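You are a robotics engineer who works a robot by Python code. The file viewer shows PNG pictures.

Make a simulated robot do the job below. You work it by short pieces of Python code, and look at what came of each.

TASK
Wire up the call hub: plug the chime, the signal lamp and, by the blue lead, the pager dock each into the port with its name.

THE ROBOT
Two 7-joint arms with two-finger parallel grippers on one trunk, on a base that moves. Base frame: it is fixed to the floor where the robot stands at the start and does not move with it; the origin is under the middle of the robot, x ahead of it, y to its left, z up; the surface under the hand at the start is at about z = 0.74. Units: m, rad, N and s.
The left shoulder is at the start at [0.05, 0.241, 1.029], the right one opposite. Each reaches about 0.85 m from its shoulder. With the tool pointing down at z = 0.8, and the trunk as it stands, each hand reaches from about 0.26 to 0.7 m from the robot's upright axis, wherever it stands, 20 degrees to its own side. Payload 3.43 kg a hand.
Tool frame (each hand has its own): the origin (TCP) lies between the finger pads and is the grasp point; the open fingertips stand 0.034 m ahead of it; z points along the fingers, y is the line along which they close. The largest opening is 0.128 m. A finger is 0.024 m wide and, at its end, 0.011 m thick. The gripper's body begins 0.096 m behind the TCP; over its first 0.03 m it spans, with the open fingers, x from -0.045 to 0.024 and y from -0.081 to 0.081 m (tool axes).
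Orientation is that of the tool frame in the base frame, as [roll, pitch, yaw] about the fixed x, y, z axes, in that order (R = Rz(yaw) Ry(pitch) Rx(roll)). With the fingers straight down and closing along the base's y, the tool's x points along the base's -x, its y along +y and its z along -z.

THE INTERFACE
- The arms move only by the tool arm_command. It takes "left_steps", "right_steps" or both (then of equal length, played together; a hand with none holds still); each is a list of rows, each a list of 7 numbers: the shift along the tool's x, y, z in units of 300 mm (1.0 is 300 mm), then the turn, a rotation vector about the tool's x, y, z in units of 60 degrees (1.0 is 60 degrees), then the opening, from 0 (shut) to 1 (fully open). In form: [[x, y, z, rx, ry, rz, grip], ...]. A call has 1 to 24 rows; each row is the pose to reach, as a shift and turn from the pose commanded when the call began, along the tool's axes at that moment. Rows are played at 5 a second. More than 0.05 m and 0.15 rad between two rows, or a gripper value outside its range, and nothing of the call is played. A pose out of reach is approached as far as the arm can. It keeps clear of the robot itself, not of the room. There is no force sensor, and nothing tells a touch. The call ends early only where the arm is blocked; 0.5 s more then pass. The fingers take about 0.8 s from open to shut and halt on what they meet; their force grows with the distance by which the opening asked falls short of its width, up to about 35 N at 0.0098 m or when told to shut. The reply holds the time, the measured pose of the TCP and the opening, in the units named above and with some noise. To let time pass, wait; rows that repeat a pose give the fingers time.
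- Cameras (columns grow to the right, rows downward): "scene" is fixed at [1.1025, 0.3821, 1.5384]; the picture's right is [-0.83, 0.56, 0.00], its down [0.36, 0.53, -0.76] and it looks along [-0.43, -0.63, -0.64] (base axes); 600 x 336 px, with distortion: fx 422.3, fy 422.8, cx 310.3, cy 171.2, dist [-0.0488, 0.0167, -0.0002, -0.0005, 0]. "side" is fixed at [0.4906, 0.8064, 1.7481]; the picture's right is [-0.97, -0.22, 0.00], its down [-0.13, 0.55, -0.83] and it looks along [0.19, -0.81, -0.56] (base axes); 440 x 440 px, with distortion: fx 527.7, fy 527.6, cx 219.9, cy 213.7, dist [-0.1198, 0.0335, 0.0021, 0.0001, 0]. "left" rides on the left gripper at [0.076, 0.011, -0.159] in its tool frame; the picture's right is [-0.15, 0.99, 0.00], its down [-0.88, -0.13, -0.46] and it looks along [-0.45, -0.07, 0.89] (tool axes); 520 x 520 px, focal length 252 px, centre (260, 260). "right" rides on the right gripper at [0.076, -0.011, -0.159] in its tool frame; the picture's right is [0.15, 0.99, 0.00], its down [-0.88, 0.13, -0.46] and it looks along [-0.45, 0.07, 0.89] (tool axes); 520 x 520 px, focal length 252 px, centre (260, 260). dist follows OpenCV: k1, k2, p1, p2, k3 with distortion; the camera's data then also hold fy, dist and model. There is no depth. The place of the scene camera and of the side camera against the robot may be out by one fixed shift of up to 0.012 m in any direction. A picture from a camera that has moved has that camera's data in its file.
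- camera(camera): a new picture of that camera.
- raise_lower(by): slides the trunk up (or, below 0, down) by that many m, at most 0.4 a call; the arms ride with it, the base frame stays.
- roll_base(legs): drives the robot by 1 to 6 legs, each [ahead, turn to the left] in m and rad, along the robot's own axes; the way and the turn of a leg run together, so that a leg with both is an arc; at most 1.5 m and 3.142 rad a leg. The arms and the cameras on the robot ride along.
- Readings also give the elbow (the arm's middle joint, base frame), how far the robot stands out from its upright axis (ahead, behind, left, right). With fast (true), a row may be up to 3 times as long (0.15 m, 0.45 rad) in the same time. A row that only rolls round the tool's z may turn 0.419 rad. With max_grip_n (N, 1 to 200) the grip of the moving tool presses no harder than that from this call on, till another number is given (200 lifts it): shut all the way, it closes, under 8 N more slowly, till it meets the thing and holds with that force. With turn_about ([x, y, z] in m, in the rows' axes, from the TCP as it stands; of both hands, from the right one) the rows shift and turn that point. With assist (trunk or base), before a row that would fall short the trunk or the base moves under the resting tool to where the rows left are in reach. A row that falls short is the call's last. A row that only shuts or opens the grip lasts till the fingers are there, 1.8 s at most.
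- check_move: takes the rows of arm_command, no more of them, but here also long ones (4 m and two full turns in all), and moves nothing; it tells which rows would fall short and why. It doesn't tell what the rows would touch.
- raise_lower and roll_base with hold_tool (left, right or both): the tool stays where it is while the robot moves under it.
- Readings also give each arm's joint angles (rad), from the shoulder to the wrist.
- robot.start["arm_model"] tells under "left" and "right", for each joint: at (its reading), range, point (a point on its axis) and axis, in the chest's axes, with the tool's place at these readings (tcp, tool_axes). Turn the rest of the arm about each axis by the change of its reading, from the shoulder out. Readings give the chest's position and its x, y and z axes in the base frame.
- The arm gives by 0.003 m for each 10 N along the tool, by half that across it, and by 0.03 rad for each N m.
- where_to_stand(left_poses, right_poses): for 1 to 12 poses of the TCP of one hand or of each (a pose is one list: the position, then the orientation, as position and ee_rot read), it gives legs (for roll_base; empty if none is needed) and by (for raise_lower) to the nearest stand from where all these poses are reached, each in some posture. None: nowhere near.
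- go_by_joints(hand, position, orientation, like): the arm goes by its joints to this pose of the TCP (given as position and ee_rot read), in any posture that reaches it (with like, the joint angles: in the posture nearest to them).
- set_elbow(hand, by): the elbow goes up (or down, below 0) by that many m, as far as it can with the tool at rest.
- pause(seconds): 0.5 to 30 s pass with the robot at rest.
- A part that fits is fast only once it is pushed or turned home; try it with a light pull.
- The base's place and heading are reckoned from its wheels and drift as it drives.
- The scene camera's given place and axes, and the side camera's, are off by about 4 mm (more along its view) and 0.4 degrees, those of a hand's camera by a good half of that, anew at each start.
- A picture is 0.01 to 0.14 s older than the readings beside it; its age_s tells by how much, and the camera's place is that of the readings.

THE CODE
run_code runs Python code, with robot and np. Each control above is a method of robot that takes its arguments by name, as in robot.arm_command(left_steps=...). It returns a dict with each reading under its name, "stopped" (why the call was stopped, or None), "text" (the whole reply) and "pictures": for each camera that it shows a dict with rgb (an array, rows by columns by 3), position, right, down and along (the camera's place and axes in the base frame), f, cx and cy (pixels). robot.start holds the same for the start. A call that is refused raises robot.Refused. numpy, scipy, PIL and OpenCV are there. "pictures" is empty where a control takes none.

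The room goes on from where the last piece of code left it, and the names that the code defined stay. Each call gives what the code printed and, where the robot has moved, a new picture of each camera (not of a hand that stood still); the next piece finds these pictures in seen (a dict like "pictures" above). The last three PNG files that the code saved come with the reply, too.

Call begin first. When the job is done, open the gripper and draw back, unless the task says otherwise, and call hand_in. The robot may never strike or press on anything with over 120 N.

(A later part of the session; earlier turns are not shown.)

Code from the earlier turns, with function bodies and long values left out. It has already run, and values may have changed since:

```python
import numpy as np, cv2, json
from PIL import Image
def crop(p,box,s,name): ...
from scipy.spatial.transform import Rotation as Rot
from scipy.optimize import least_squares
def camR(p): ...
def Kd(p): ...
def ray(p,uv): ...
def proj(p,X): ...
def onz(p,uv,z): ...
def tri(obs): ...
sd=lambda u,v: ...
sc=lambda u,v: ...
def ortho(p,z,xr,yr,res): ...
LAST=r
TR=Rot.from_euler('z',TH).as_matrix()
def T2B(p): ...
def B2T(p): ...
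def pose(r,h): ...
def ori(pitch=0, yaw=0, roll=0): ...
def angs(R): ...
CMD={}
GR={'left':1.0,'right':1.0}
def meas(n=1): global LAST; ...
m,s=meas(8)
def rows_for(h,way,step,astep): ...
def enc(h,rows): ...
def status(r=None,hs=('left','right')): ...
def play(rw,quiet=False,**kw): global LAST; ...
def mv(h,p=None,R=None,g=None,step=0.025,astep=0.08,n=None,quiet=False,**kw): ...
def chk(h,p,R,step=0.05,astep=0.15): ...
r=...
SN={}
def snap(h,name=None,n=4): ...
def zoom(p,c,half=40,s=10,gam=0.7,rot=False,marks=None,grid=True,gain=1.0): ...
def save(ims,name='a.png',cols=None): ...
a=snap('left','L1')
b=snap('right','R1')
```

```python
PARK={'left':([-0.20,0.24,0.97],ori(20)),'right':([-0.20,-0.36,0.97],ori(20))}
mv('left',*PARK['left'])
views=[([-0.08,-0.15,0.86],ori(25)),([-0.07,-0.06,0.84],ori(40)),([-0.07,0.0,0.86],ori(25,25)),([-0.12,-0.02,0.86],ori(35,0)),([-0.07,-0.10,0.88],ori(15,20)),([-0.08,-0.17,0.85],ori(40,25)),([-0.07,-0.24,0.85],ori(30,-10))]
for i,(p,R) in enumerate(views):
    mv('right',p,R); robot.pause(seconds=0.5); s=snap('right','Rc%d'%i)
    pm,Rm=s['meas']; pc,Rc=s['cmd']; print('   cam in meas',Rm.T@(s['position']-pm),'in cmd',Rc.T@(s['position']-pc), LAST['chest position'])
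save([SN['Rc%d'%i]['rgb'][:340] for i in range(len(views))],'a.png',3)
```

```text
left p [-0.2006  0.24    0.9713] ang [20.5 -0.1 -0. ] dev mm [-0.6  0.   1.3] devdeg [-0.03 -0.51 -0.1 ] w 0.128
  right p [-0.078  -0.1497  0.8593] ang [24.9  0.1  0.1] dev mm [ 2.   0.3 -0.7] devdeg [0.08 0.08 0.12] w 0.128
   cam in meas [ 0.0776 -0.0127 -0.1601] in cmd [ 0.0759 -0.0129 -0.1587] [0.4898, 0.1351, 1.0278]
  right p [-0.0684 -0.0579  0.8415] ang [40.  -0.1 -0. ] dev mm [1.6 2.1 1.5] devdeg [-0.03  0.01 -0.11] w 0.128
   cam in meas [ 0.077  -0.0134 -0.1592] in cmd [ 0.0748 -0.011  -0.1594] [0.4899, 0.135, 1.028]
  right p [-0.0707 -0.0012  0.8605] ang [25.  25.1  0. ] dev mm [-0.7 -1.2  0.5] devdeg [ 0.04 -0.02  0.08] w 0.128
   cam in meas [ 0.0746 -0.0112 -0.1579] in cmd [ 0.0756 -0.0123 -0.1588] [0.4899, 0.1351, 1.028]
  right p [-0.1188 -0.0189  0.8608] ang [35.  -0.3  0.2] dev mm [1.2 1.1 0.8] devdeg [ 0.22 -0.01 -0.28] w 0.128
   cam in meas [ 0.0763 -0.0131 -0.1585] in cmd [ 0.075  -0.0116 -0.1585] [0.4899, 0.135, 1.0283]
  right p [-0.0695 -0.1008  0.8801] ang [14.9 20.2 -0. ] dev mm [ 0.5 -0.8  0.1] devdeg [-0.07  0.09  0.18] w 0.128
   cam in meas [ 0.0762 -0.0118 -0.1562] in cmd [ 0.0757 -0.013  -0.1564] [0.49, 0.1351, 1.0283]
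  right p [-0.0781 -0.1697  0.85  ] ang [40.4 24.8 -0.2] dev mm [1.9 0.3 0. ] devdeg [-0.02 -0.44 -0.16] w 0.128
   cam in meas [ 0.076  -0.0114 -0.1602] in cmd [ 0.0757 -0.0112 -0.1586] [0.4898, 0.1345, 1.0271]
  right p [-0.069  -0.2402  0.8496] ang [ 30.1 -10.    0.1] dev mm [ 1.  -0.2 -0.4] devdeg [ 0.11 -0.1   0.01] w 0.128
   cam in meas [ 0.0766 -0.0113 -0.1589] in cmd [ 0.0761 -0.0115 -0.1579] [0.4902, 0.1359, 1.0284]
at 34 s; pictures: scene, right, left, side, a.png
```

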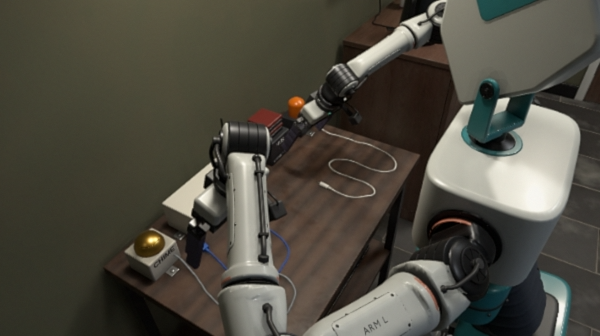

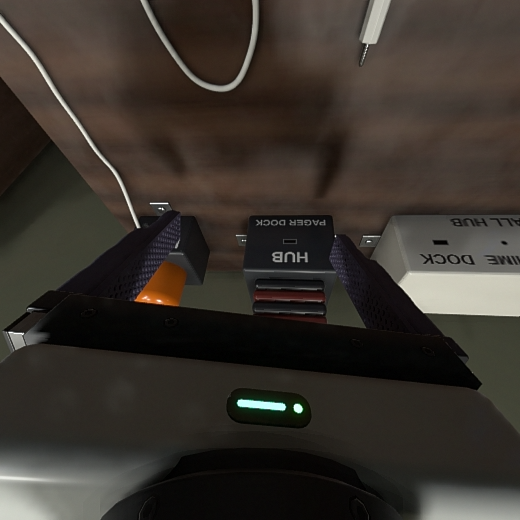

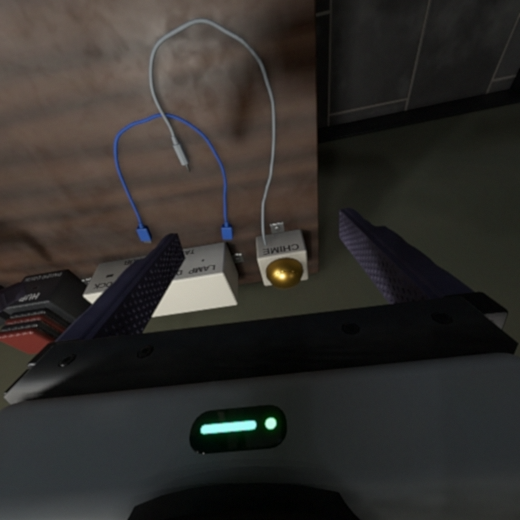

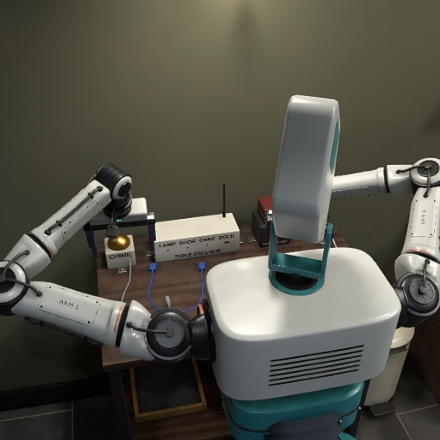

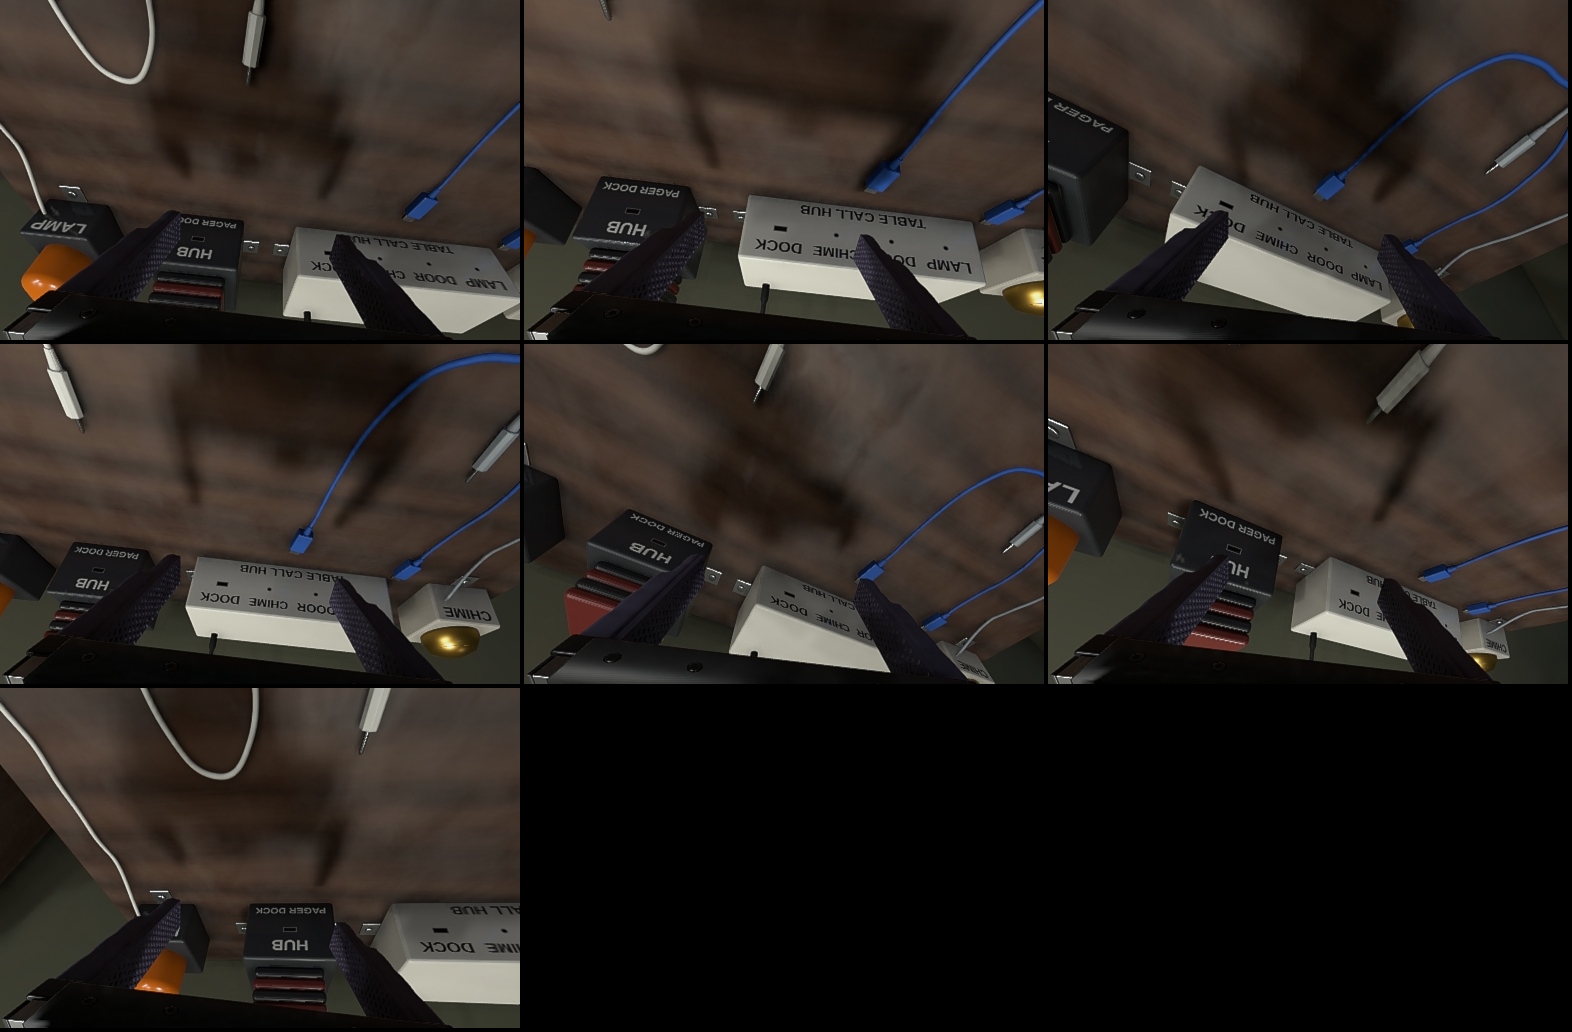

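```python
mv('right',*PARK['right']); snap('right','Rpark'); snap('left','Lpark')
views=[([-0.08,0.13,0.86],ori(25)),([-0.07,0.04,0.84],ori(40)),([-0.07,-0.03,0.86],ori(25,-25)),([-0.12,-0.05,0.86],ori(35,0)),([-0.07,0.03,0.88],ori(15,-20)),([-0.08,0.08,0.85],ori(40,-25)),([-0.08,-0.10,0.86],ori(30,-10)),([-0.16,0.10,0.85],ori(15,0))]
for i,(p,R) in enumerate(views):
    mv('left',p,R); robot.pause(seconds=0.5); s=snap('left','Lc%d'%i)
    pm,Rm=s['meas']; pc,Rc=s['cmd']; print('   cam in meas',Rm.T@(s['position']-pm),'in cmd',Rc.T@(s['position']-pc), LAST['chest position'])
save([SN['Lc%d'%i]['rgb'][:340] for i in range(len(views))],'a.png',3)
```

```text
right p [-0.1982 -0.361   0.9719] ang [20.5 -0.   0.1] dev mm [ 1.8 -1.   1.9] devdeg [ 0.14 -0.45 -0.04] w 0.128
  left p [-0.0818  0.1301  0.8622] ang [25.   0.1  0.4] dev mm [-1.8  0.1  2.2] devdeg [ 0.45 -0.04  0.06] w 0.128
   cam in meas [ 0.0747  0.0089 -0.1587] in cmd [ 0.0755  0.0081 -0.1615] [0.4905, 0.1356, 1.0285]
  left p [-0.0729  0.0402  0.8401] ang [40.3 -0.1  0.1] dev mm [-2.9  0.2  0.1] devdeg [ 0.07 -0.28 -0.15] w 0.128
   cam in meas [ 0.0747  0.0085 -0.1589] in cmd [ 0.0776  0.009  -0.1605] [0.491, 0.1345, 1.0297]
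  left p [-0.0717 -0.0308  0.8602] ang [ 25. -25.  -0.] dev mm [-1.7 -0.8  0.2] devdeg [-0.04 -0.02  0.03] w 0.128
   cam in meas [ 0.0761  0.0102 -0.1593] in cmd [ 0.0773  0.0088 -0.1599] [0.4911, 0.1347, 1.0295]
  left p [-0.1216 -0.0503  0.8603] ang [35.1 -0.2 -0.3] dev mm [-1.6 -0.3  0.3] devdeg [-0.26 -0.07 -0.16] w 0.128
   cam in meas [ 0.0755  0.0111 -0.158 ] in cmd [ 0.0768  0.0117 -0.159 ] [0.4892, 0.1348, 1.0279]
  left p [-0.0709  0.0294  0.881 ] ang [ 15.1 -20.4  -0. ] dev mm [-0.9 -0.6  1. ] devdeg [-0.04 -0.06 -0.38] w 0.128
   cam in meas [ 0.0762  0.0096 -0.1598] in cmd [ 0.0767  0.0095 -0.1608] [0.4898, 0.1347, 1.0295]
  left p [-0.082   0.0787  0.8515] ang [ 40.3 -25.1   0.1] dev mm [-2.  -1.3  1.5] devdeg [-0.06 -0.28 -0.13] w 0.128
   cam in meas [ 0.0753  0.0121 -0.1587] in cmd [ 0.076   0.0104 -0.1603] [0.4906, 0.1352, 1.0277]
  left p [-0.0814 -0.0996  0.8596] ang [ 29.9 -10.1   0. ] dev mm [-1.4  0.4 -0.4] devdeg [ 0.04  0.09 -0.1 ] w 0.128
   cam in meas [ 0.0761  0.0097 -0.1589] in cmd [ 0.0773  0.0101 -0.1594] [0.4906, 0.1352, 1.0278]
  left p [-0.1613  0.0993  0.8509] ang [15.2 -0.3  0.1] dev mm [-1.3 -0.7  0.9] devdeg [ 0.09 -0.24 -0.3 ] w 0.128
   cam in meas [ 0.0756  0.0101 -0.1587] in cmd [ 0.0772  0.0098 -0.1596] [0.491, 0.1346, 1.0308]
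at 55 s; pictures: scene, right, left, side, a.png
```

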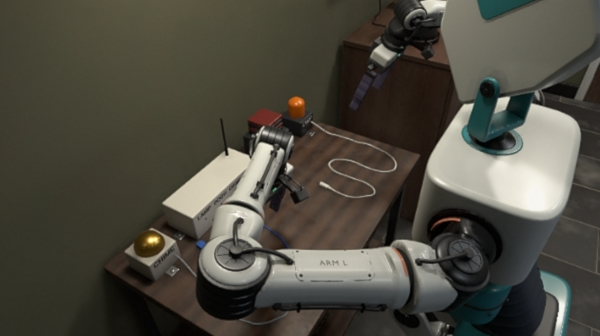

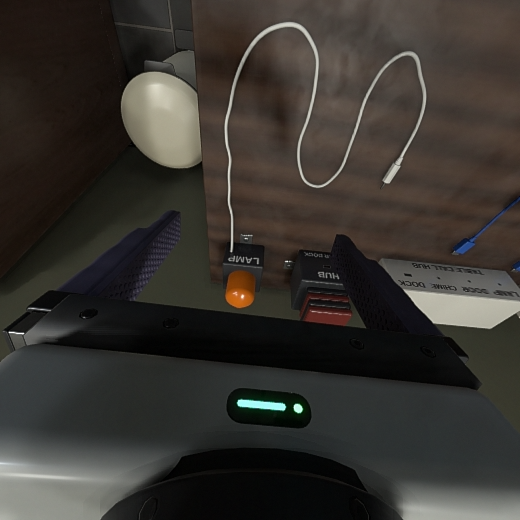

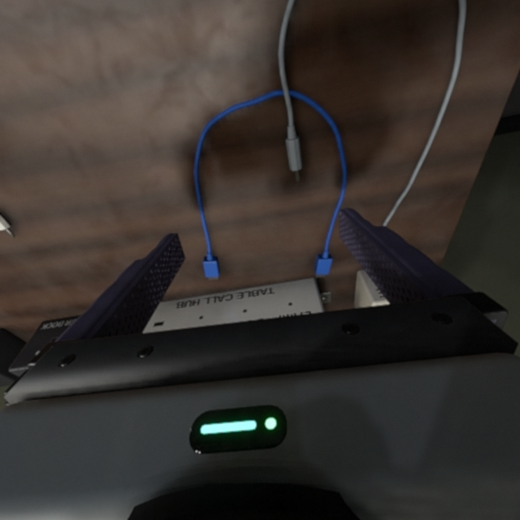

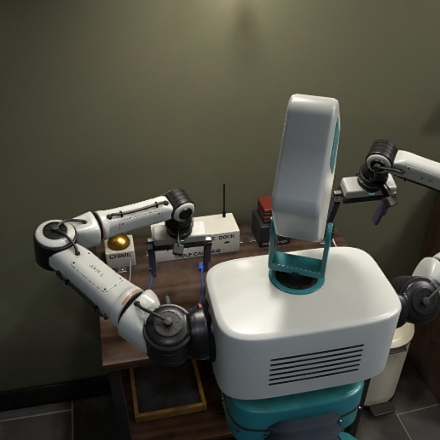

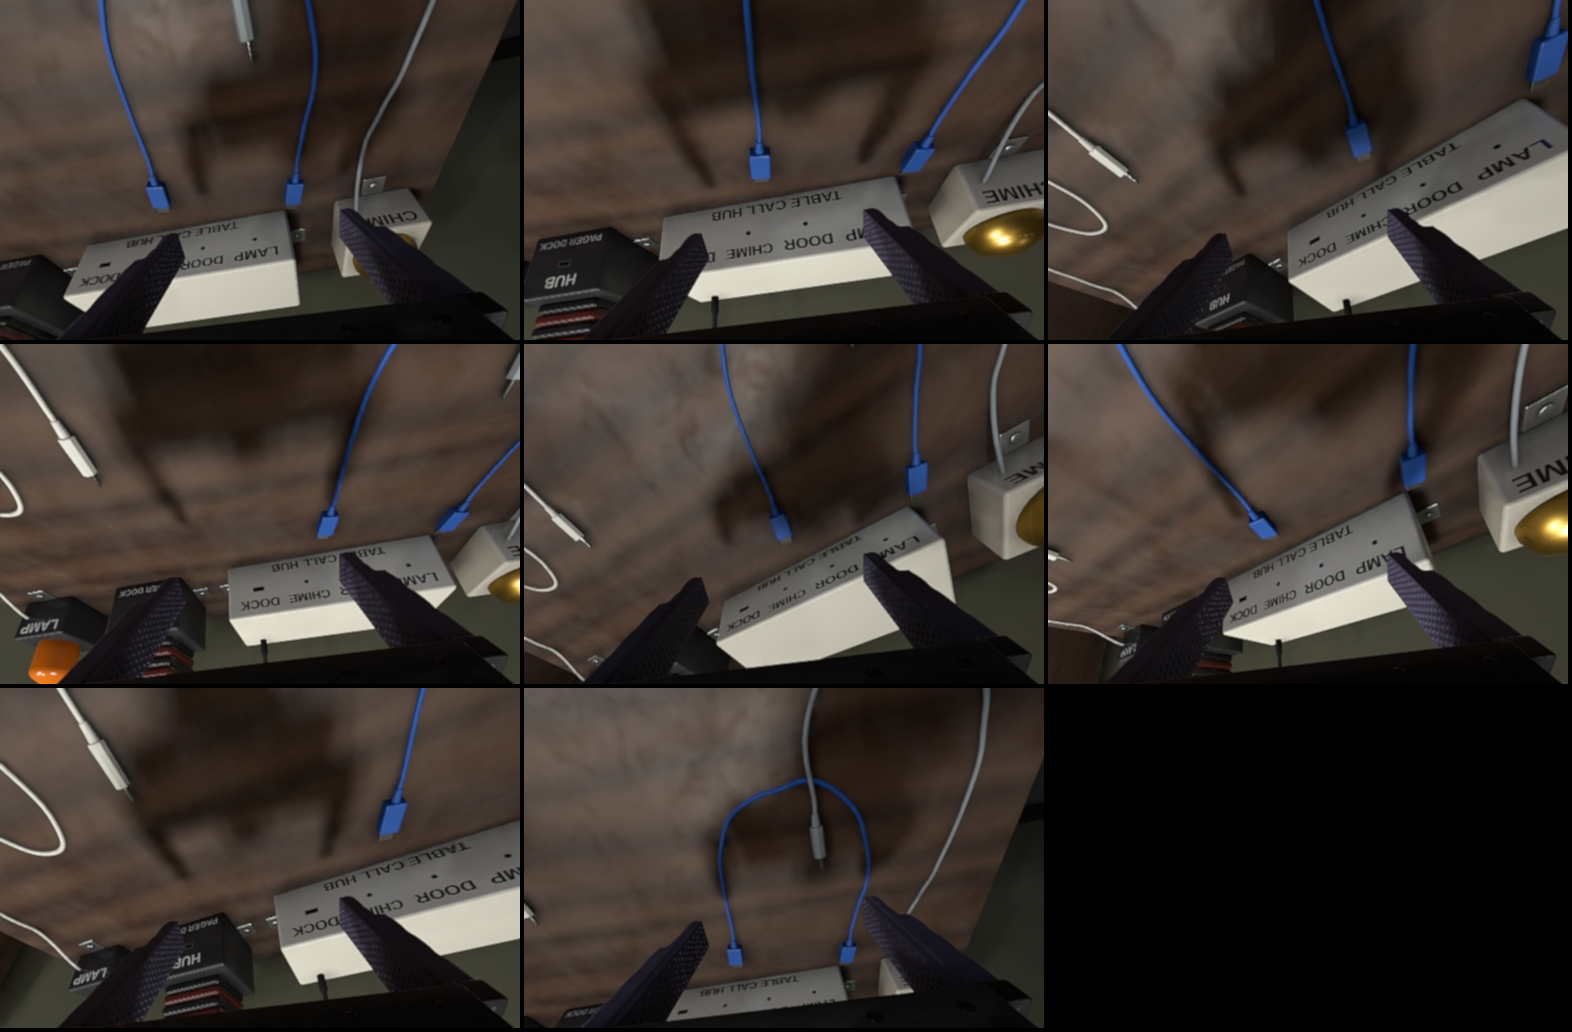

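```python
L0={}
L0['CHIME'],e=tri([(SN['L1'],(210.3,236)),(SN['R1'],(413.5,251.8))]);print(L0['CHIME'],e)
L0['DOCK'],e=tri([(SN['Rc1'],(256,228)),(SN['R1'],(370.5,247)),(SN['Lc3'],(258.5,245))]);print(L0['DOCK'],e)
L0['LAMP'],e=tri([(SN['Rc1'],(421,248)),(SN['L1'],(302.3,220)),(SN['Lc2'],(449,147))]);print(L0['LAMP'],e)
L0['HUB'],e=tri([(SN['Rc1'],(108.5,211)),(SN['R1'],(257,234.5)),(SN['Lc1'],(40,263))]);print(L0['HUB'],e)
def rect(p,O,U,V,ur,vr,res,flags=cv2.INTER_CUBIC):
    us=np.arange(ur[0],ur[1]+1e-9,res); vs=np.arange(vr[0],vr[1]+1e-9,res)
    A,B=np.meshgrid(us,vs)
    Pw=np.array(O)+A[...,None]*np.array(U)+B[...,None]*np.array(V)
    if 'dist' in p: uv=proj(p,Pw.reshape(-1,3)).reshape(A.shape+(2,)).astype(np.float32)
    else:
        Xc=(Pw-p['position'])@camR(p); uv=(Xc[...,:2]/np.maximum(Xc[...,2:],1e-3)*p['f']+[p['cx'],p['cy']]).astype(np.float32)
    return cv2.remap(p['img'] if 'img' in p else p['rgb'].astype(np.float32),uv[...,0],uv[...,1],flags),uv
def g8(im,gam=0.7,gain=1): return (255*np.clip(gain*im/255.,0,1)**gam).astype(np.uint8)
names=['R1']+['Rc%d'%i for i in range(7)]+['L1']+['Lc%d'%i for i in range(8)]
f0=L0['CHIME'][0]
save([g8(rect(SN[n],[f0,0,0.787],[0,-1,0],[0,0,-1],(-0.14,0.31),(-0.045,0.05),0.0006)[0]) for n in names[:8]+names[8:14]],'a.png',2)
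```

```text
[-0.002  -0.0033  0.7774] [0.0009 0.0009]
[ 0.0031 -0.0615  0.7769] [0.0012 0.0007 0.0008]
[-0.0059  0.1198  0.7771] [0.0033 0.0018 0.0025]
[ 0.0038 -0.2162  0.7815] [0.0028 0.0011 0.0019]
at 55 s; pictures: a.png
```

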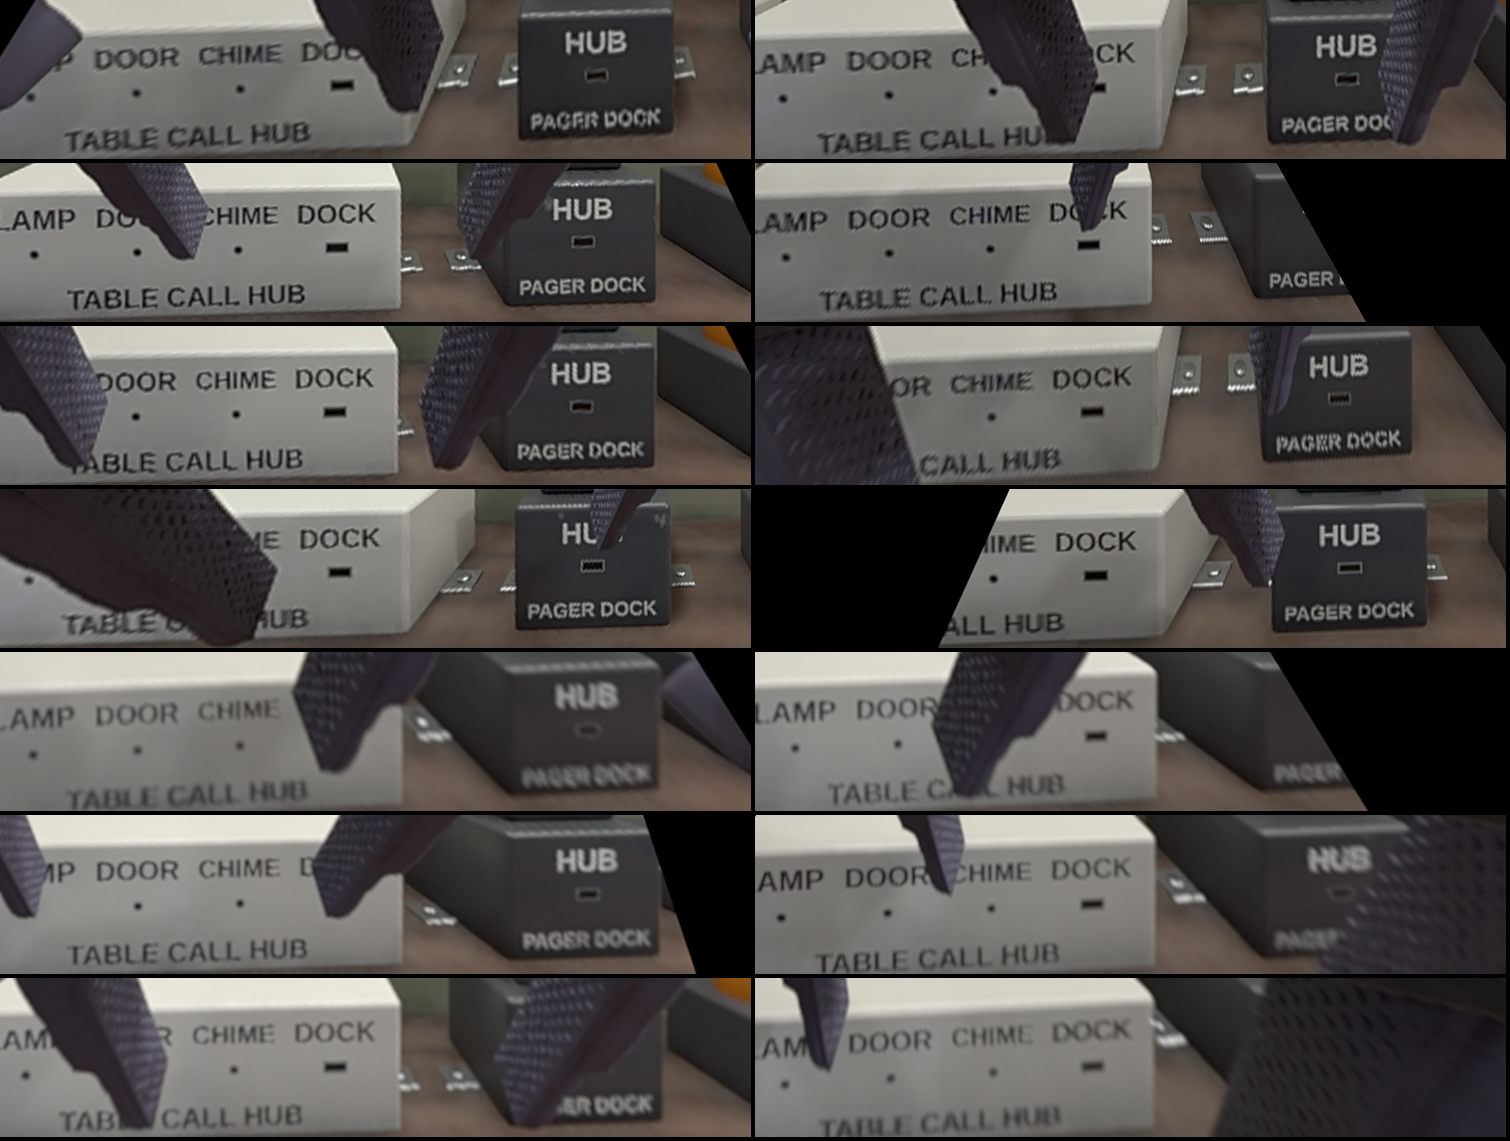

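```python
MASK={}
for h,poly in {'right':[(0,325),(42,289),(58,286),(132,225),(166,208),(184,208),(184,243),(142,298),(345,316),(327,268),(327,243),(334,231),(352,233),(385,263),(440,330),(520,360),(520,520),(0,520)],
 'left':[(0,390),(30,355),(55,335),(128,262),(165,230),(181,230),(188,260),(147,327),(383,300),(336,240),(336,207),(355,205),(395,228),(475,290),(520,290),(520,520),(0,520)]}.items():
    m=np.zeros((520,520),np.uint8); cv2.fillPoly(m,[np.array(poly)],1); MASK[h]=m
YH=np.radians(2.3); UL=np.array([-np.sin(YH),np.cos(YH),0]); C0=np.array([-0.001,-0.003,0.7775])
def face(l,dz): return C0+UL*l+np.array([0,0,dz])
LM={'CHIME':(face(0,0),.008,.008),'DOOR':(face(.0605,0),.008,.008),'LAMP':(face(.121,0),.008,.008),'DOCK':(face(-.059,0),.012,.008),'HUB':(face(-.211,0.001),.012,.008)}
for i,l in enumerate([.133,.111,.072,.049,.012,-.012,-.047,-.071]): LM['t%d'%i]=(face(l,.021),.013,.009)
for i,l in enumerate([.09,.066,.036,.014,-.012,-.03]): LM['b%d'%i]=(face(l,-.029),.012,.008)
LM['h0']=(face(-.211,.02),.022,.01); LM['h1']=(face(-.191,-.027),.018,.007); LM['h2']=(face(-.231,-.027),.018,.007)
RES=0.00025
def patch(p,X,hu,hv,pad=0,mask=None):
    im,uv=rect(p,X,-UL,[0,0,-1],(-hu-pad,hu+pad),(-hv-pad,hv+pad),RES)
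    return im.mean(2),uv
def occl(p,uv):
    m=p.get('mask',MASK[p['h']])
    return cv2.remap(m,uv[...,0],uv[...,1],cv2.INTER_NEAREST,borderMode=cv2.BORDER_CONSTANT,borderValue=1).mean()
def subpix(S):
    j,i=np.unravel_index(np.argmax(S),S.shape)
    if j in(0,S.shape[0]-1) or i in(0,S.shape[1]-1): return None
    dx=(S[j,i-1]-S[j,i+1])/(2*(S[j,i-1]-2*S[j,i]+S[j,i+1])); dy=(S[j-1,i]-S[j+1,i])/(2*(S[j-1,i]-2*S[j,i]+S[j+1,i]))
    return i+dx,j+dy,S[j,i]
def match(p,k,pad=0.007):
    X,hu,hv=LM[k]; im,uv=patch(p,X,hu,hv,pad)
    S=cv2.matchTemplate(cv2.GaussianBlur(im,(0,0),1.5),TPL[k],cv2.TM_CCOEFF_NORMED)
    s=subpix(S)
    if s is None or s[2]<0.8: return None
    Y=X-UL*(s[0]*RES-pad)+np.array([0,0,-1])*(s[1]*RES-pad)
    if occl(p,patch(p,Y,hu*0.9,hv*0.9)[1])>0.0: return None
    return proj(p,Y)[0],s[2]
TPL={};REF={}
def centroid(im,th=0.35):
    bg=np.median(im); d=np.clip((bg-im)/(bg-im.min())-th,0,None)
    n,lab=cv2.connectedComponents((d>0).astype(np.uint8)); d=d*(lab==lab.flat[np.argmax(d)])
    yy,xx=np.mgrid[:im.shape[0],:im.shape[1]]; return (d*xx).sum()/d.sum(),(d*yy).sum()/d.sum()
for k,(X,hu,hv) in LM.items():
    for n in ['Rc1','Rc3','Rc2','Rc0','Lc1']:
        im,uv=patch(SN[n],X,hu,hv)
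        if occl(SN[n],uv)==0:
            if k[0].isupper():
                for it in range(2):
                    cx,cy=centroid(im); X=X-UL*(cx*RES-hu)+np.array([0,0,-1])*(cy*RES-hv); im,uv=patch(SN[n],X,hu,hv)
                LM[k]=(X,hu,hv)
            TPL[k]=cv2.GaussianBlur(im,(0,0),2.0); REF[k]=n; break
print(REF)
OBS=[]
for n in names:
    c=0
    for k in TPL:
        m=match(SN[n],k)
        if m: OBS.append((n,k,m[0])); c+=1
    print(n,c,end='; ')
save([g8(np.repeat(t[...,None],3,2),0.6) for t in TPL.values()],'a.png',6)
```

```text
{'CHIME': 'Rc1', 'DOOR': 'Rc3', 'LAMP': 'Rc1', 'DOCK': 'Rc1', 'HUB': 'Rc1', 't0': 'Rc1', 't1': 'Rc1', 't2': 'Rc2', 't3': 'Rc3', 't4': 'Rc3', 't5': 'Rc1', 't6': 'Rc1', 't7': 'Rc1', 'b0': 'Rc1', 'b1': 'Rc1', 'b2': 'Rc1', 'b3': 'Rc1', 'b4': 'Rc1', 'b5': 'Rc1', 'h0': 'Lc1', 'h1': 'Rc1', 'h2': 'Rc1'}
R1 16; Rc0 13; Rc1 17; Rc2 15; Rc3 16; Rc4 12; Rc5 5; Rc6 12; L1 14; Lc0 9; Lc1 13; Lc2 16; Lc3 12; Lc4 15; Lc5 15; Lc6 12; Lc7 6;
at 55 s; pictures: a.png
```

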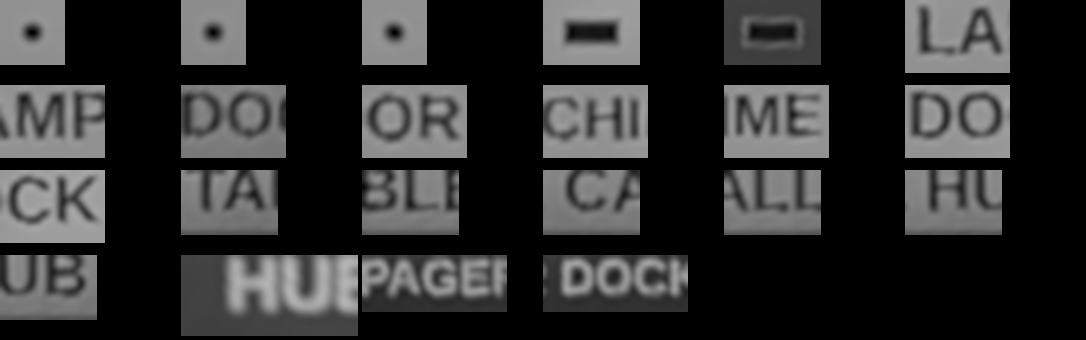

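```python
HE0={}
for h,sg in (('left',1),('right',-1)):
    ns=[n for n in SN if SN[n]['h']==h]
    t=np.array([SN[n]['meas'][1].T@(SN[n]['position']-SN[n]['meas'][0]) for n in ns])
    Rr=Rot.from_matrix(np.array([SN[n]['meas'][1].T@camR(SN[n]) for n in ns]))
    print(h,t.mean(0),t.std(0),(Rr*Rr.mean().inv()).as_rotvec().std(0))
    HE0[h]=(np.array([0.076,0.011*sg,-0.159]),Rr.mean().as_matrix())
def toolprior(p):
    t,Rhc=HE0[p['h']]; Rt=camR(p)@Rhc.T; pt=p['position']-Rt@t
    R=Rot.from_matrix(np.array([Rt,p['meas'][1]])).mean().as_matrix()
    return (pt+p['meas'][0])/2,R
rv=lambda v:Rot.from_rotvec(v).as_matrix()
def pin(c,Rc,X):
    Xc=(np.array(X)-c)@Rc; return Xc[...,:2]/Xc[...,2:]*252.3+PP
PP=np.array([260.,260.])
def bundle(OBS,X0,sp=0.0005,sr=0.0012,spx=0.15):
    ns=sorted({o[0] for o in OBS}); ks=sorted({o[1] for o in OBS}); ni={n:i for i,n in enumerate(ns)}; ki={k:i for i,k in enumerate(ks)}
    pri={n:toolprior(SN[n]) for n in ns}
    by={n:([ki[o[1]] for o in OBS if o[0]==n],np.array([o[2] for o in OBS if o[0]==n]),np.array([o[3] if len(o)>3 else spx for o in OBS if o[0]==n])) for n in ns}
    def unpack(x):
        he={h:(HE0[h][0]+x[6*i:6*i+3],rv(x[6*i+3:6*i+6])@HE0[h][1]) for i,h in enumerate(('left','right'))}
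        d=x[12:12+6*len(ns)].reshape(-1,6); X=x[12+6*len(ns):].reshape(-1,3)
        tl={n:(pri[n][0]+d[i,:3],rv(d[i,3:])@pri[n][1]) for n,i in ni.items()}
        return he,d,X,tl
    def res(x,only=False):
        he,d,X,tl=unpack(x); out=[]
        for n in ns:
            t,Rh=he[SN[n]['h']]; p,R=tl[n]
            e=pin(p+R@t,R@Rh,X[by[n][0]])-by[n][1]
            out.append(e.ravel() if only else (e/by[n][2][:,None]).ravel())
        if only: return out
        out+= [(d[:,:3]/sp).ravel(),(d[:,3:]/sr).ravel(),x[0:3]/0.0025,x[3:6]/0.005,x[6:9]/0.0025,x[9:12]/0.005]
        return np.concatenate(out)
    x0=np.concatenate([np.zeros(12+6*len(ns)),np.array([X0[k] for k in ks]).ravel()])
    s=least_squares(res,x0,loss='soft_l1',f_scale=2,x_scale=0.001)
    he,d,X,tl=unpack(s.x); cov=np.linalg.inv(s.jac.T@s.jac); sg=np.sqrt(np.diag(cov))
    print('HE mm/mrad',(s.x[:12]*1000).round(1),'sd',(sg[:12]*1000).round(1))
    print('view dev rms',(d.std(0)*1000).round(2))
    print('px rms',{n:round(float(np.sqrt(np.mean(e**2))),2) for n,e in zip(ns,res(s.x,True))})
    return he,{k:X[i] for k,i in ki.items()},tl,{k:sg[12+6*len(ns)+3*i:][:3] for k,i in ki.items()}
HE,XL,TL,SG=bundle(OBS,{k:v[0] for k,v in LM.items()})
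for k in XL: print(k,XL[k],(SG[k]*1000).round(1))
```

```text
left [ 0.0757  0.01   -0.159 ] [0.0006 0.0011 0.0008] [0.0019 0.0012 0.0013]
right [ 0.0763 -0.0118 -0.1586] [0.0009 0.001  0.0012] [0.002  0.0017 0.0019]
HE mm/mrad [-1.7  1.3  1.2 -2.8 -2.4  2.7  2.4  1.5 -5.8 -2.2 -1.9  0.2] sd [0.8 0.8 0.9 1.5 1.9 1.5 0.8 0.7 0.9 1.4 1.8 1.5]
view dev rms [0.32 0.37 0.41 0.65 0.26 0.43]
px rms {'L1': 0.03, 'Lc0': 0.04, 'Lc1': 0.04, 'Lc2': 0.03, 'Lc3': 0.04, 'Lc4': 0.05, 'Lc5': 0.02, 'Lc6': 0.02, 'Lc7': 0.04, 'R1': 0.03, 'Rc0': 0.04, 'Rc1': 0.04, 'Rc2': 0.04, 'Rc3': 0.03, 'Rc4': 0.04, 'Rc5': 0.03, 'Rc6': 0.03}
CHIME [-0.0051  0.0006  0.7824] [0.6 0.7 0.9]
DOCK [-0.0027 -0.0592  0.7823] [0.6 0.7 0.9]
DOOR [-0.0075  0.0604  0.7825] [0.7 0.8 0.9]
HUB [ 0.0037 -0.2137  0.7819] [0.7 0.8 1. ]
LAMP [-0.0098  0.1202  0.7825] [0.7 0.8 1. ]
b0 [-0.0083  0.0907  0.7511] [0.7 0.8 1. ]
b1 [-0.0073  0.0666  0.7511] [0.7 0.8 1. ]
b2 [-0.0062  0.0364  0.7511] [0.7 0.8 1. ]
b3 [-0.0052  0.0142  0.751 ] [0.6 0.7 0.9]
b4 [-0.0042 -0.0121  0.751 ] [0.6 0.7 0.9]
b5 [-0.0033 -0.0301  0.7508] [0.6 0.7 0.9]
h0 [ 0.0034 -0.2044  0.7997] [0.7 0.8 1. ]
h1 [ 0.0032 -0.192   0.7525] [0.7 0.8 1. ]
h2 [ 0.0048 -0.2322  0.7525] [0.8 0.8 1. ]
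t0 [-0.01    0.134   0.8016] [0.7 0.8 1. ]
t1 [-0.0092  0.1118  0.8016] [0.7 0.8 1. ]
t2 [-0.0075  0.071   0.8012] [0.7 0.8 0.9]
t3 [-0.0066  0.0482  0.8021] [0.6 0.8 0.9]
t4 [-0.0052  0.011   0.8021] [0.6 0.7 0.9]
t5 [-0.0042 -0.012   0.8013] [0.6 0.7 0.9]
t6 [-0.0028 -0.0473  0.8013] [0.6 0.7 0.9]
t7 [-0.0019 -0.0715  0.8012] [0.6 0.7 0.9]
at 55 s; pictures: none, as the robot has not moved
```

```python
hk=[k for k in XL if k[0] in 'tb' or k in('CHIME','DOCK','DOOR','LAMP')]
A=np.array([[XL[k][1],XL[k][2]-0.7824,1] for k in hk]); co=np.linalg.lstsq(A,np.array([XL[k][0] for k in hk]),rcond=None)[0]; print(co)
yh=-np.arctan(co[0]); Q=Rot.from_euler('z',yh).as_matrix(); O=np.array([XL['CHIME'][0],XL['CHIME'][1],0])
tp=lambda p:(np.array(p)-O)@Q
tP=lambda P:(tp(P[0]),Q.T@P[1])
TO=T2B(O); TR=TR@Q
for n,p in SN.items():
    p['position']=tp(p['position'])
    for k in ('right','down','along'): p[k]=p[k]@Q
    p['meas']=tP(p['meas']); p['cmd']=tP(p['cmd']); p['all']={k:(tP(v[0]),tP(v[1])) for k,v in p['all'].items()}
CMD={h:tP(v) for h,v in CMD.items()}; XL={k:tp(v) for k,v in XL.items()}; TL={n:tP(v) for n,v in TL.items()}
UL=np.array([0,1.,0]); LM={k:(XL[k],v[1],v[2]) for k,v in LM.items()}
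for k in ('LAMP','CHIME','DOCK','HUB','h1','h2'): print(k,XL[k])
def setcam(p,tool):
    t,Rh=HE[p['h']]; p.setdefault('given',(p['position'].copy(),camR(p))); p['tool']=tool
    p['position']=tool[0]+tool[1]@t; Rc=tool[1]@Rh; p['right'],p['down'],p['along']=Rc.T
def toolprior(p):
    t,Rhc=HE0[p['h']]; c,Rc=p.get('given',(p['position'],camR(p))); Rt=Rc@Rhc.T; pt=c-Rt@t
    R=Rot.from_matrix(np.array([Rt,p['meas'][1]])).mean().as_matrix()
    return (pt+p['meas'][0])/2,R
for n in SN: setcam(SN[n],TL.get(n) or toolprior(SN[n]))
for h in ('left','right'):
    ns=[n for n in TL if SN[n]['h']==h]
    dp=np.array([TL[n][0]-SN[n]['cmd'][0] for n in ns]); dr=np.array([Rot.from_matrix(TL[n][1]@SN[n]['cmd'][1].T).as_rotvec() for n in ns])
    print(h,(dp*1000).round(1),dp.mean(0)*1000,dp.std(0)*1000,dr.mean(0)*1000,dr.std(0)*1000)
    CMD[h]=(CMD[h][0]+dp.mean(0),rv(dr.mean(0))@CMD[h][1])
def top(p,c,z,half=0.04,res=0.0002,gam=0.7,marks=None):
    if np.isscalar(half): half=(half,half)
    im=g8(rect(p,[c[0],c[1],z],[0,-1,0],[-1,0,0],(-half[1],half[1]),(-half[0],half[0]),res)[0],gam)
    st=0.01 if res<0.0004 else 0.05
    for f in np.arange(np.ceil((c[0]-half[0])/st)*st,c[0]+half[0],st):
        y=int(round((c[0]+half[0]-f)/res)); cv2.line(im,(0,y),(8,y),(255,255,0),1); cv2.putText(im,'%d'%round(f*1000),(10,y+4),0,0.35,(255,255,0),1)
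    for l in np.arange(np.ceil((c[1]-half[1])/st)*st,c[1]+half[1],st):
        x=int(round((c[1]+half[1]-l)/res)); cv2.line(im,(x,0),(x,8),(255,255,0),1); cv2.putText(im,'%d'%round(l*1000),(x-12,20),0,0.35,(255,255,0),1)
    if marks is not None:
        for m in np.atleast_2d(marks): cv2.drawMarker(im,(int(round((c[1]+half[1]-m[1])/res)),int(round((c[0]+half[0]-m[0])/res))),(255,0,0),cv2.MARKER_CROSS,9,1)
    return im
save([top(SN[n],c,z,0.035) for n,c,z in [('Rc1',(-0.05,0.03),0.749),('Rc2',(-0.05,0.03),0.749),('Lc6',(-0.05,0.03),0.749),('Lc4',(-0.05,0.03),0.749),('Lc4',(-0.03,0.17),0.749),('Lc5',(-0.03,0.17),0.749),('Lc0',(-0.03,0.17),0.749),('Rc3',(-0.03,0.17),0.749),
 ('Rc2',(-0.17,0.15),0.747),('Lc7',(-0.17,0.15),0.747),('R1',(-0.17,-0.165),0.747),('Rc3',(-0.17,-0.165),0.747)]],'a.png',4)
```

```text
[-0.0399 -0.0016 -0.0048]
LAMP [0.0001 0.1197 0.7825]
CHIME [0.     0.     0.7824]
DOCK [ 0.     -0.0599  0.7823]
HUB [ 0.0002 -0.2145  0.7819]
h1 [ 0.0006 -0.1928  0.7525]
h2 [ 0.0006 -0.233   0.7525]
left [[-0.9 -0.4  1.5]
 [-1.2 -1.1  1.9]
 [-2.6 -1.   0.7]
 [-2.  -1.   0.1]
 [-0.9 -0.4  0.7]
 [-1.6 -0.9  1. ]
 [-1.6 -0.2  1. ]
 [-1.3 -0.3 -0.1]
 [-1.1 -0.7  0.6]] [-1.4629 -0.6604  0.8396] [0.5179 0.3147 0.5858] [ 0.604  -1.5382 -2.2329] [2.1132 2.2756 2.064 ]
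right [[ 0.6  0.7 -1. ]
 [ 1.6 -0.2 -0.4]
 [ 0.8  0.5  1.1]
 [ 0.5 -1.   0.4]
 [ 1.5 -0.4  0.5]
 [ 0.4 -1.2 -0. ]
 [ 0.9 -0.3  0. ]
 [ 1.  -0.5 -0.7]] [ 0.9039 -0.297  -0.0111] [0.3912 0.6104 0.6299] [ 0.8076 -0.7188 -0.0833] [1.1508 2.2879 1.8486]
at 55 s; pictures: a.png
```

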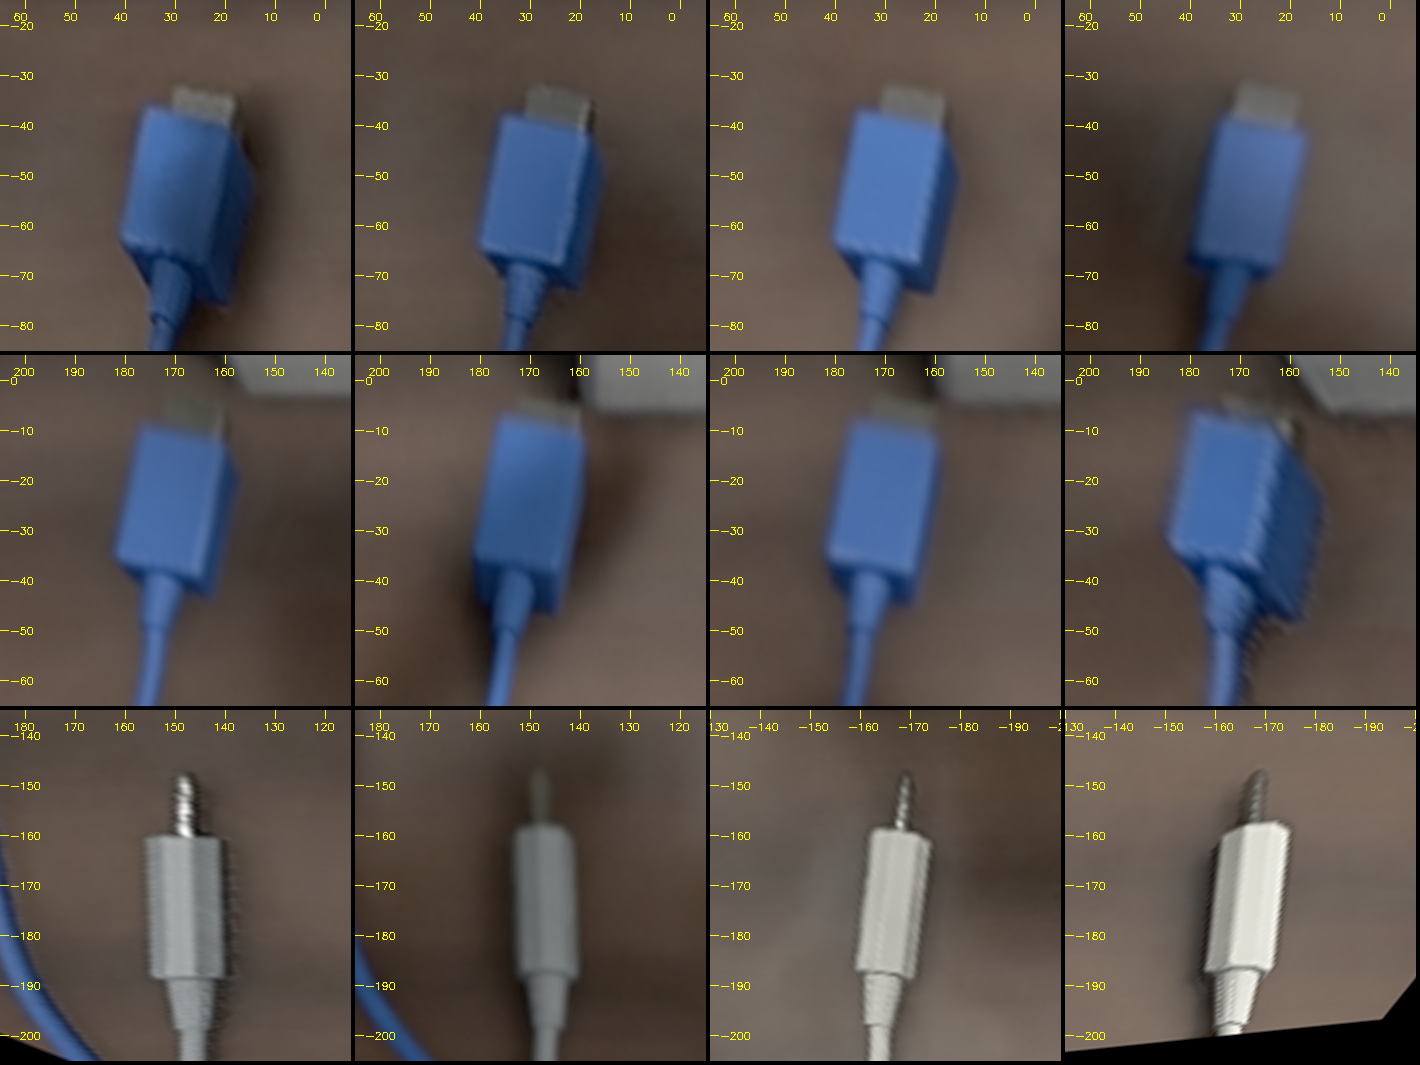

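```python
def locate(p,verbose=True,keys=None,sp=0.0007,sr=0.002):
    tool0=toolprior(p); setcam(p,tool0); t,Rh=HE[p['h']]
    for it in range(2):
        ob=[(k,match(p,k,0.004 if it==0 else 0.002)) for k in (keys or TPL)]; ob=[(k,m[0]) for k,m in ob if m]
        if len(ob)<2: 
            print('  locate: too few',len(ob)); return p
        X=np.array([XL[k] for k,_ in ob]); U=np.array([u for _,u in ob])
        def res(x):
            pp=tool0[0]+x[:3]; R=rv(x[3:])@tool0[1]
            return np.concatenate([((pin(pp+R@t,R@Rh,X)-U)/0.07).ravel(),x[:3]/sp,x[3:]/sr])
        s=least_squares(res,np.zeros(6),loss='cauchy',f_scale=2.5,x_scale=0.001) if it else least_squares(res,np.zeros(6),loss='soft_l1',f_scale=2.5,x_scale=0.001)
        setcam(p,(tool0[0]+s.x[:3],rv(s.x[3:])@tool0[1]))
    p['obs']=ob
    if verbose: print('  loc',p['h'],len(ob),'pts, med px %.3f'%(np.median(np.abs(res(s.x)[:-6]))*0.07),'corr',(s.x*1000).round(1),'tool-cmd mm',((p['tool'][0]-p['cmd'][0])*1000).round(1),'deg',np.degrees(Rot.from_matrix(p['tool'][1]@p['cmd'][1].T).as_rotvec()).round(2))
    return p
mv('left',*PARK['left'])
mv('right',[-0.10,-0.10,0.93],ori(45))
chk('right',[0.0,-0.075,0.875],ori(68))
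```

```text
left p [-0.1993  0.2406  0.9705] ang [19.9  0.3  0.1] dev mm [0.7 0.6 0.5] devdeg [0.09 0.06 0.29] w 0.128
  right p [-0.099  -0.1004  0.9289] ang [44.9 -0.1  0.2] dev mm [ 1.  -0.4 -1.1] devdeg [ 0.23  0.14 -0.09] w 0.128
every row is in reach
at 59 s; pictures: scene, right, left, side
```

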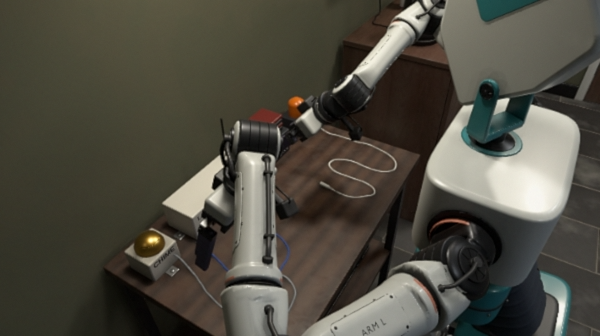

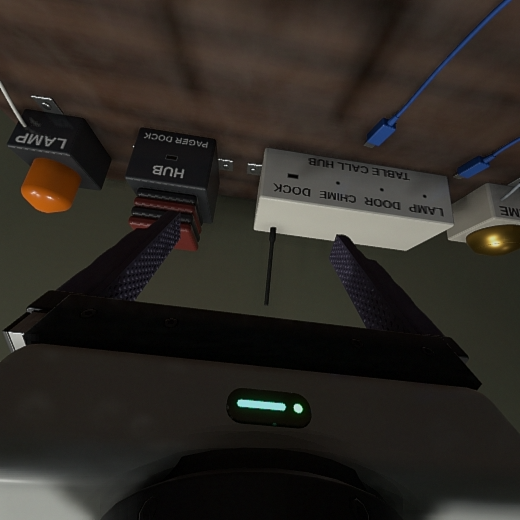

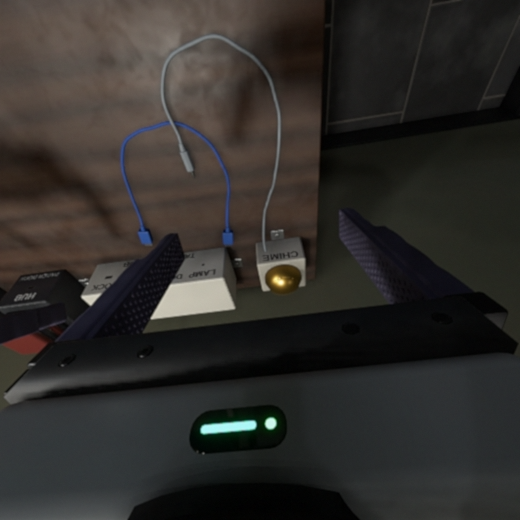

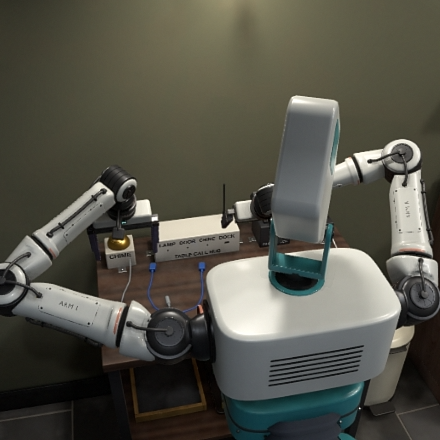

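```python
locate(snap('right','Rc7'))
mv('right',[0.0,-0.075,0.872],ori(68)); robot.pause(seconds=0.5)
s=locate(snap('right','Rc8',8))
def facev(p,c,half=(0.03,0.02),res=0.0001,gam=0.6,gain=1,f=0,marks=None):
    im=g8(rect(p,[f,c[0],c[1]],[0,-1,0],[0,0,-1],(-half[0],half[0]),(-half[1],half[1]),res)[0],gam,gain)
    st=0.005 if res<0.00012 else 0.01
    for z in np.arange(np.ceil((c[1]-half[1])/st)*st,c[1]+half[1],st):
        y=int(round((c[1]+half[1]-z)/res)); cv2.line(im,(0,y),(8,y),(255,255,0),1); cv2.putText(im,'%d'%round(z*1000),(10,y+4),0,0.35,(255,255,0),1)
    for l in np.arange(np.ceil((c[0]-half[0])/st)*st,c[0]+half[0],st):
        x=int(round((c[0]+half[0]-l)/res)); cv2.line(im,(x,0),(x,8),(255,255,0),1); cv2.putText(im,'%d'%round(l*1000),(x-12,20),0,0.35,(255,255,0),1)
    if marks is not None:
        for m in np.atleast_2d(marks): cv2.drawMarker(im,(int(round((c[0]+half[0]-m[0])/res)),int(round((c[1]+half[1]-m[1])/res))),(255,0,0),cv2.MARKER_CROSS,9,1)
    return im
save([facev(s,(-0.06,0.7823),(0.015,0.01),0.00006,0.45),facev(s,(-0.2145,0.782),(0.015,0.01),0.00006,0.45,2),facev(s,(0,0.7823),(0.015,0.01),0.00006,0.45),facev(s,(0.1197,0.7823),(0.015,0.01),0.00006,0.45)],'a.png',2)
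save([facev(s,(-0.05,0.785),(0.22,0.06),0.0003)],'b.png')
```

```text
loc right 22 pts, med px 0.023 corr [ 0.1 -0.3  0.  -1.6  0.3 -1.2] tool-cmd mm [ 0.3 -0.2 -1.1] deg [ 0.16  0.1  -0.12]
  right p [ 0.0003 -0.0751  0.872 ] ang [68.3 -0.1  0.1] dev mm [ 0.3 -0.1  0. ] devdeg [ 0.08 -0.3  -0.07] w 0.128
  loc right 18 pts, med px 0.051 corr [-0.9 -0.6 -0.1 -0.5  1.  -0.9] tool-cmd mm [-0.4 -0.6 -0.1] deg [ 0.06 -0.17 -0.07]
at 62 s; pictures: scene, right, side, a.png, b.png
```

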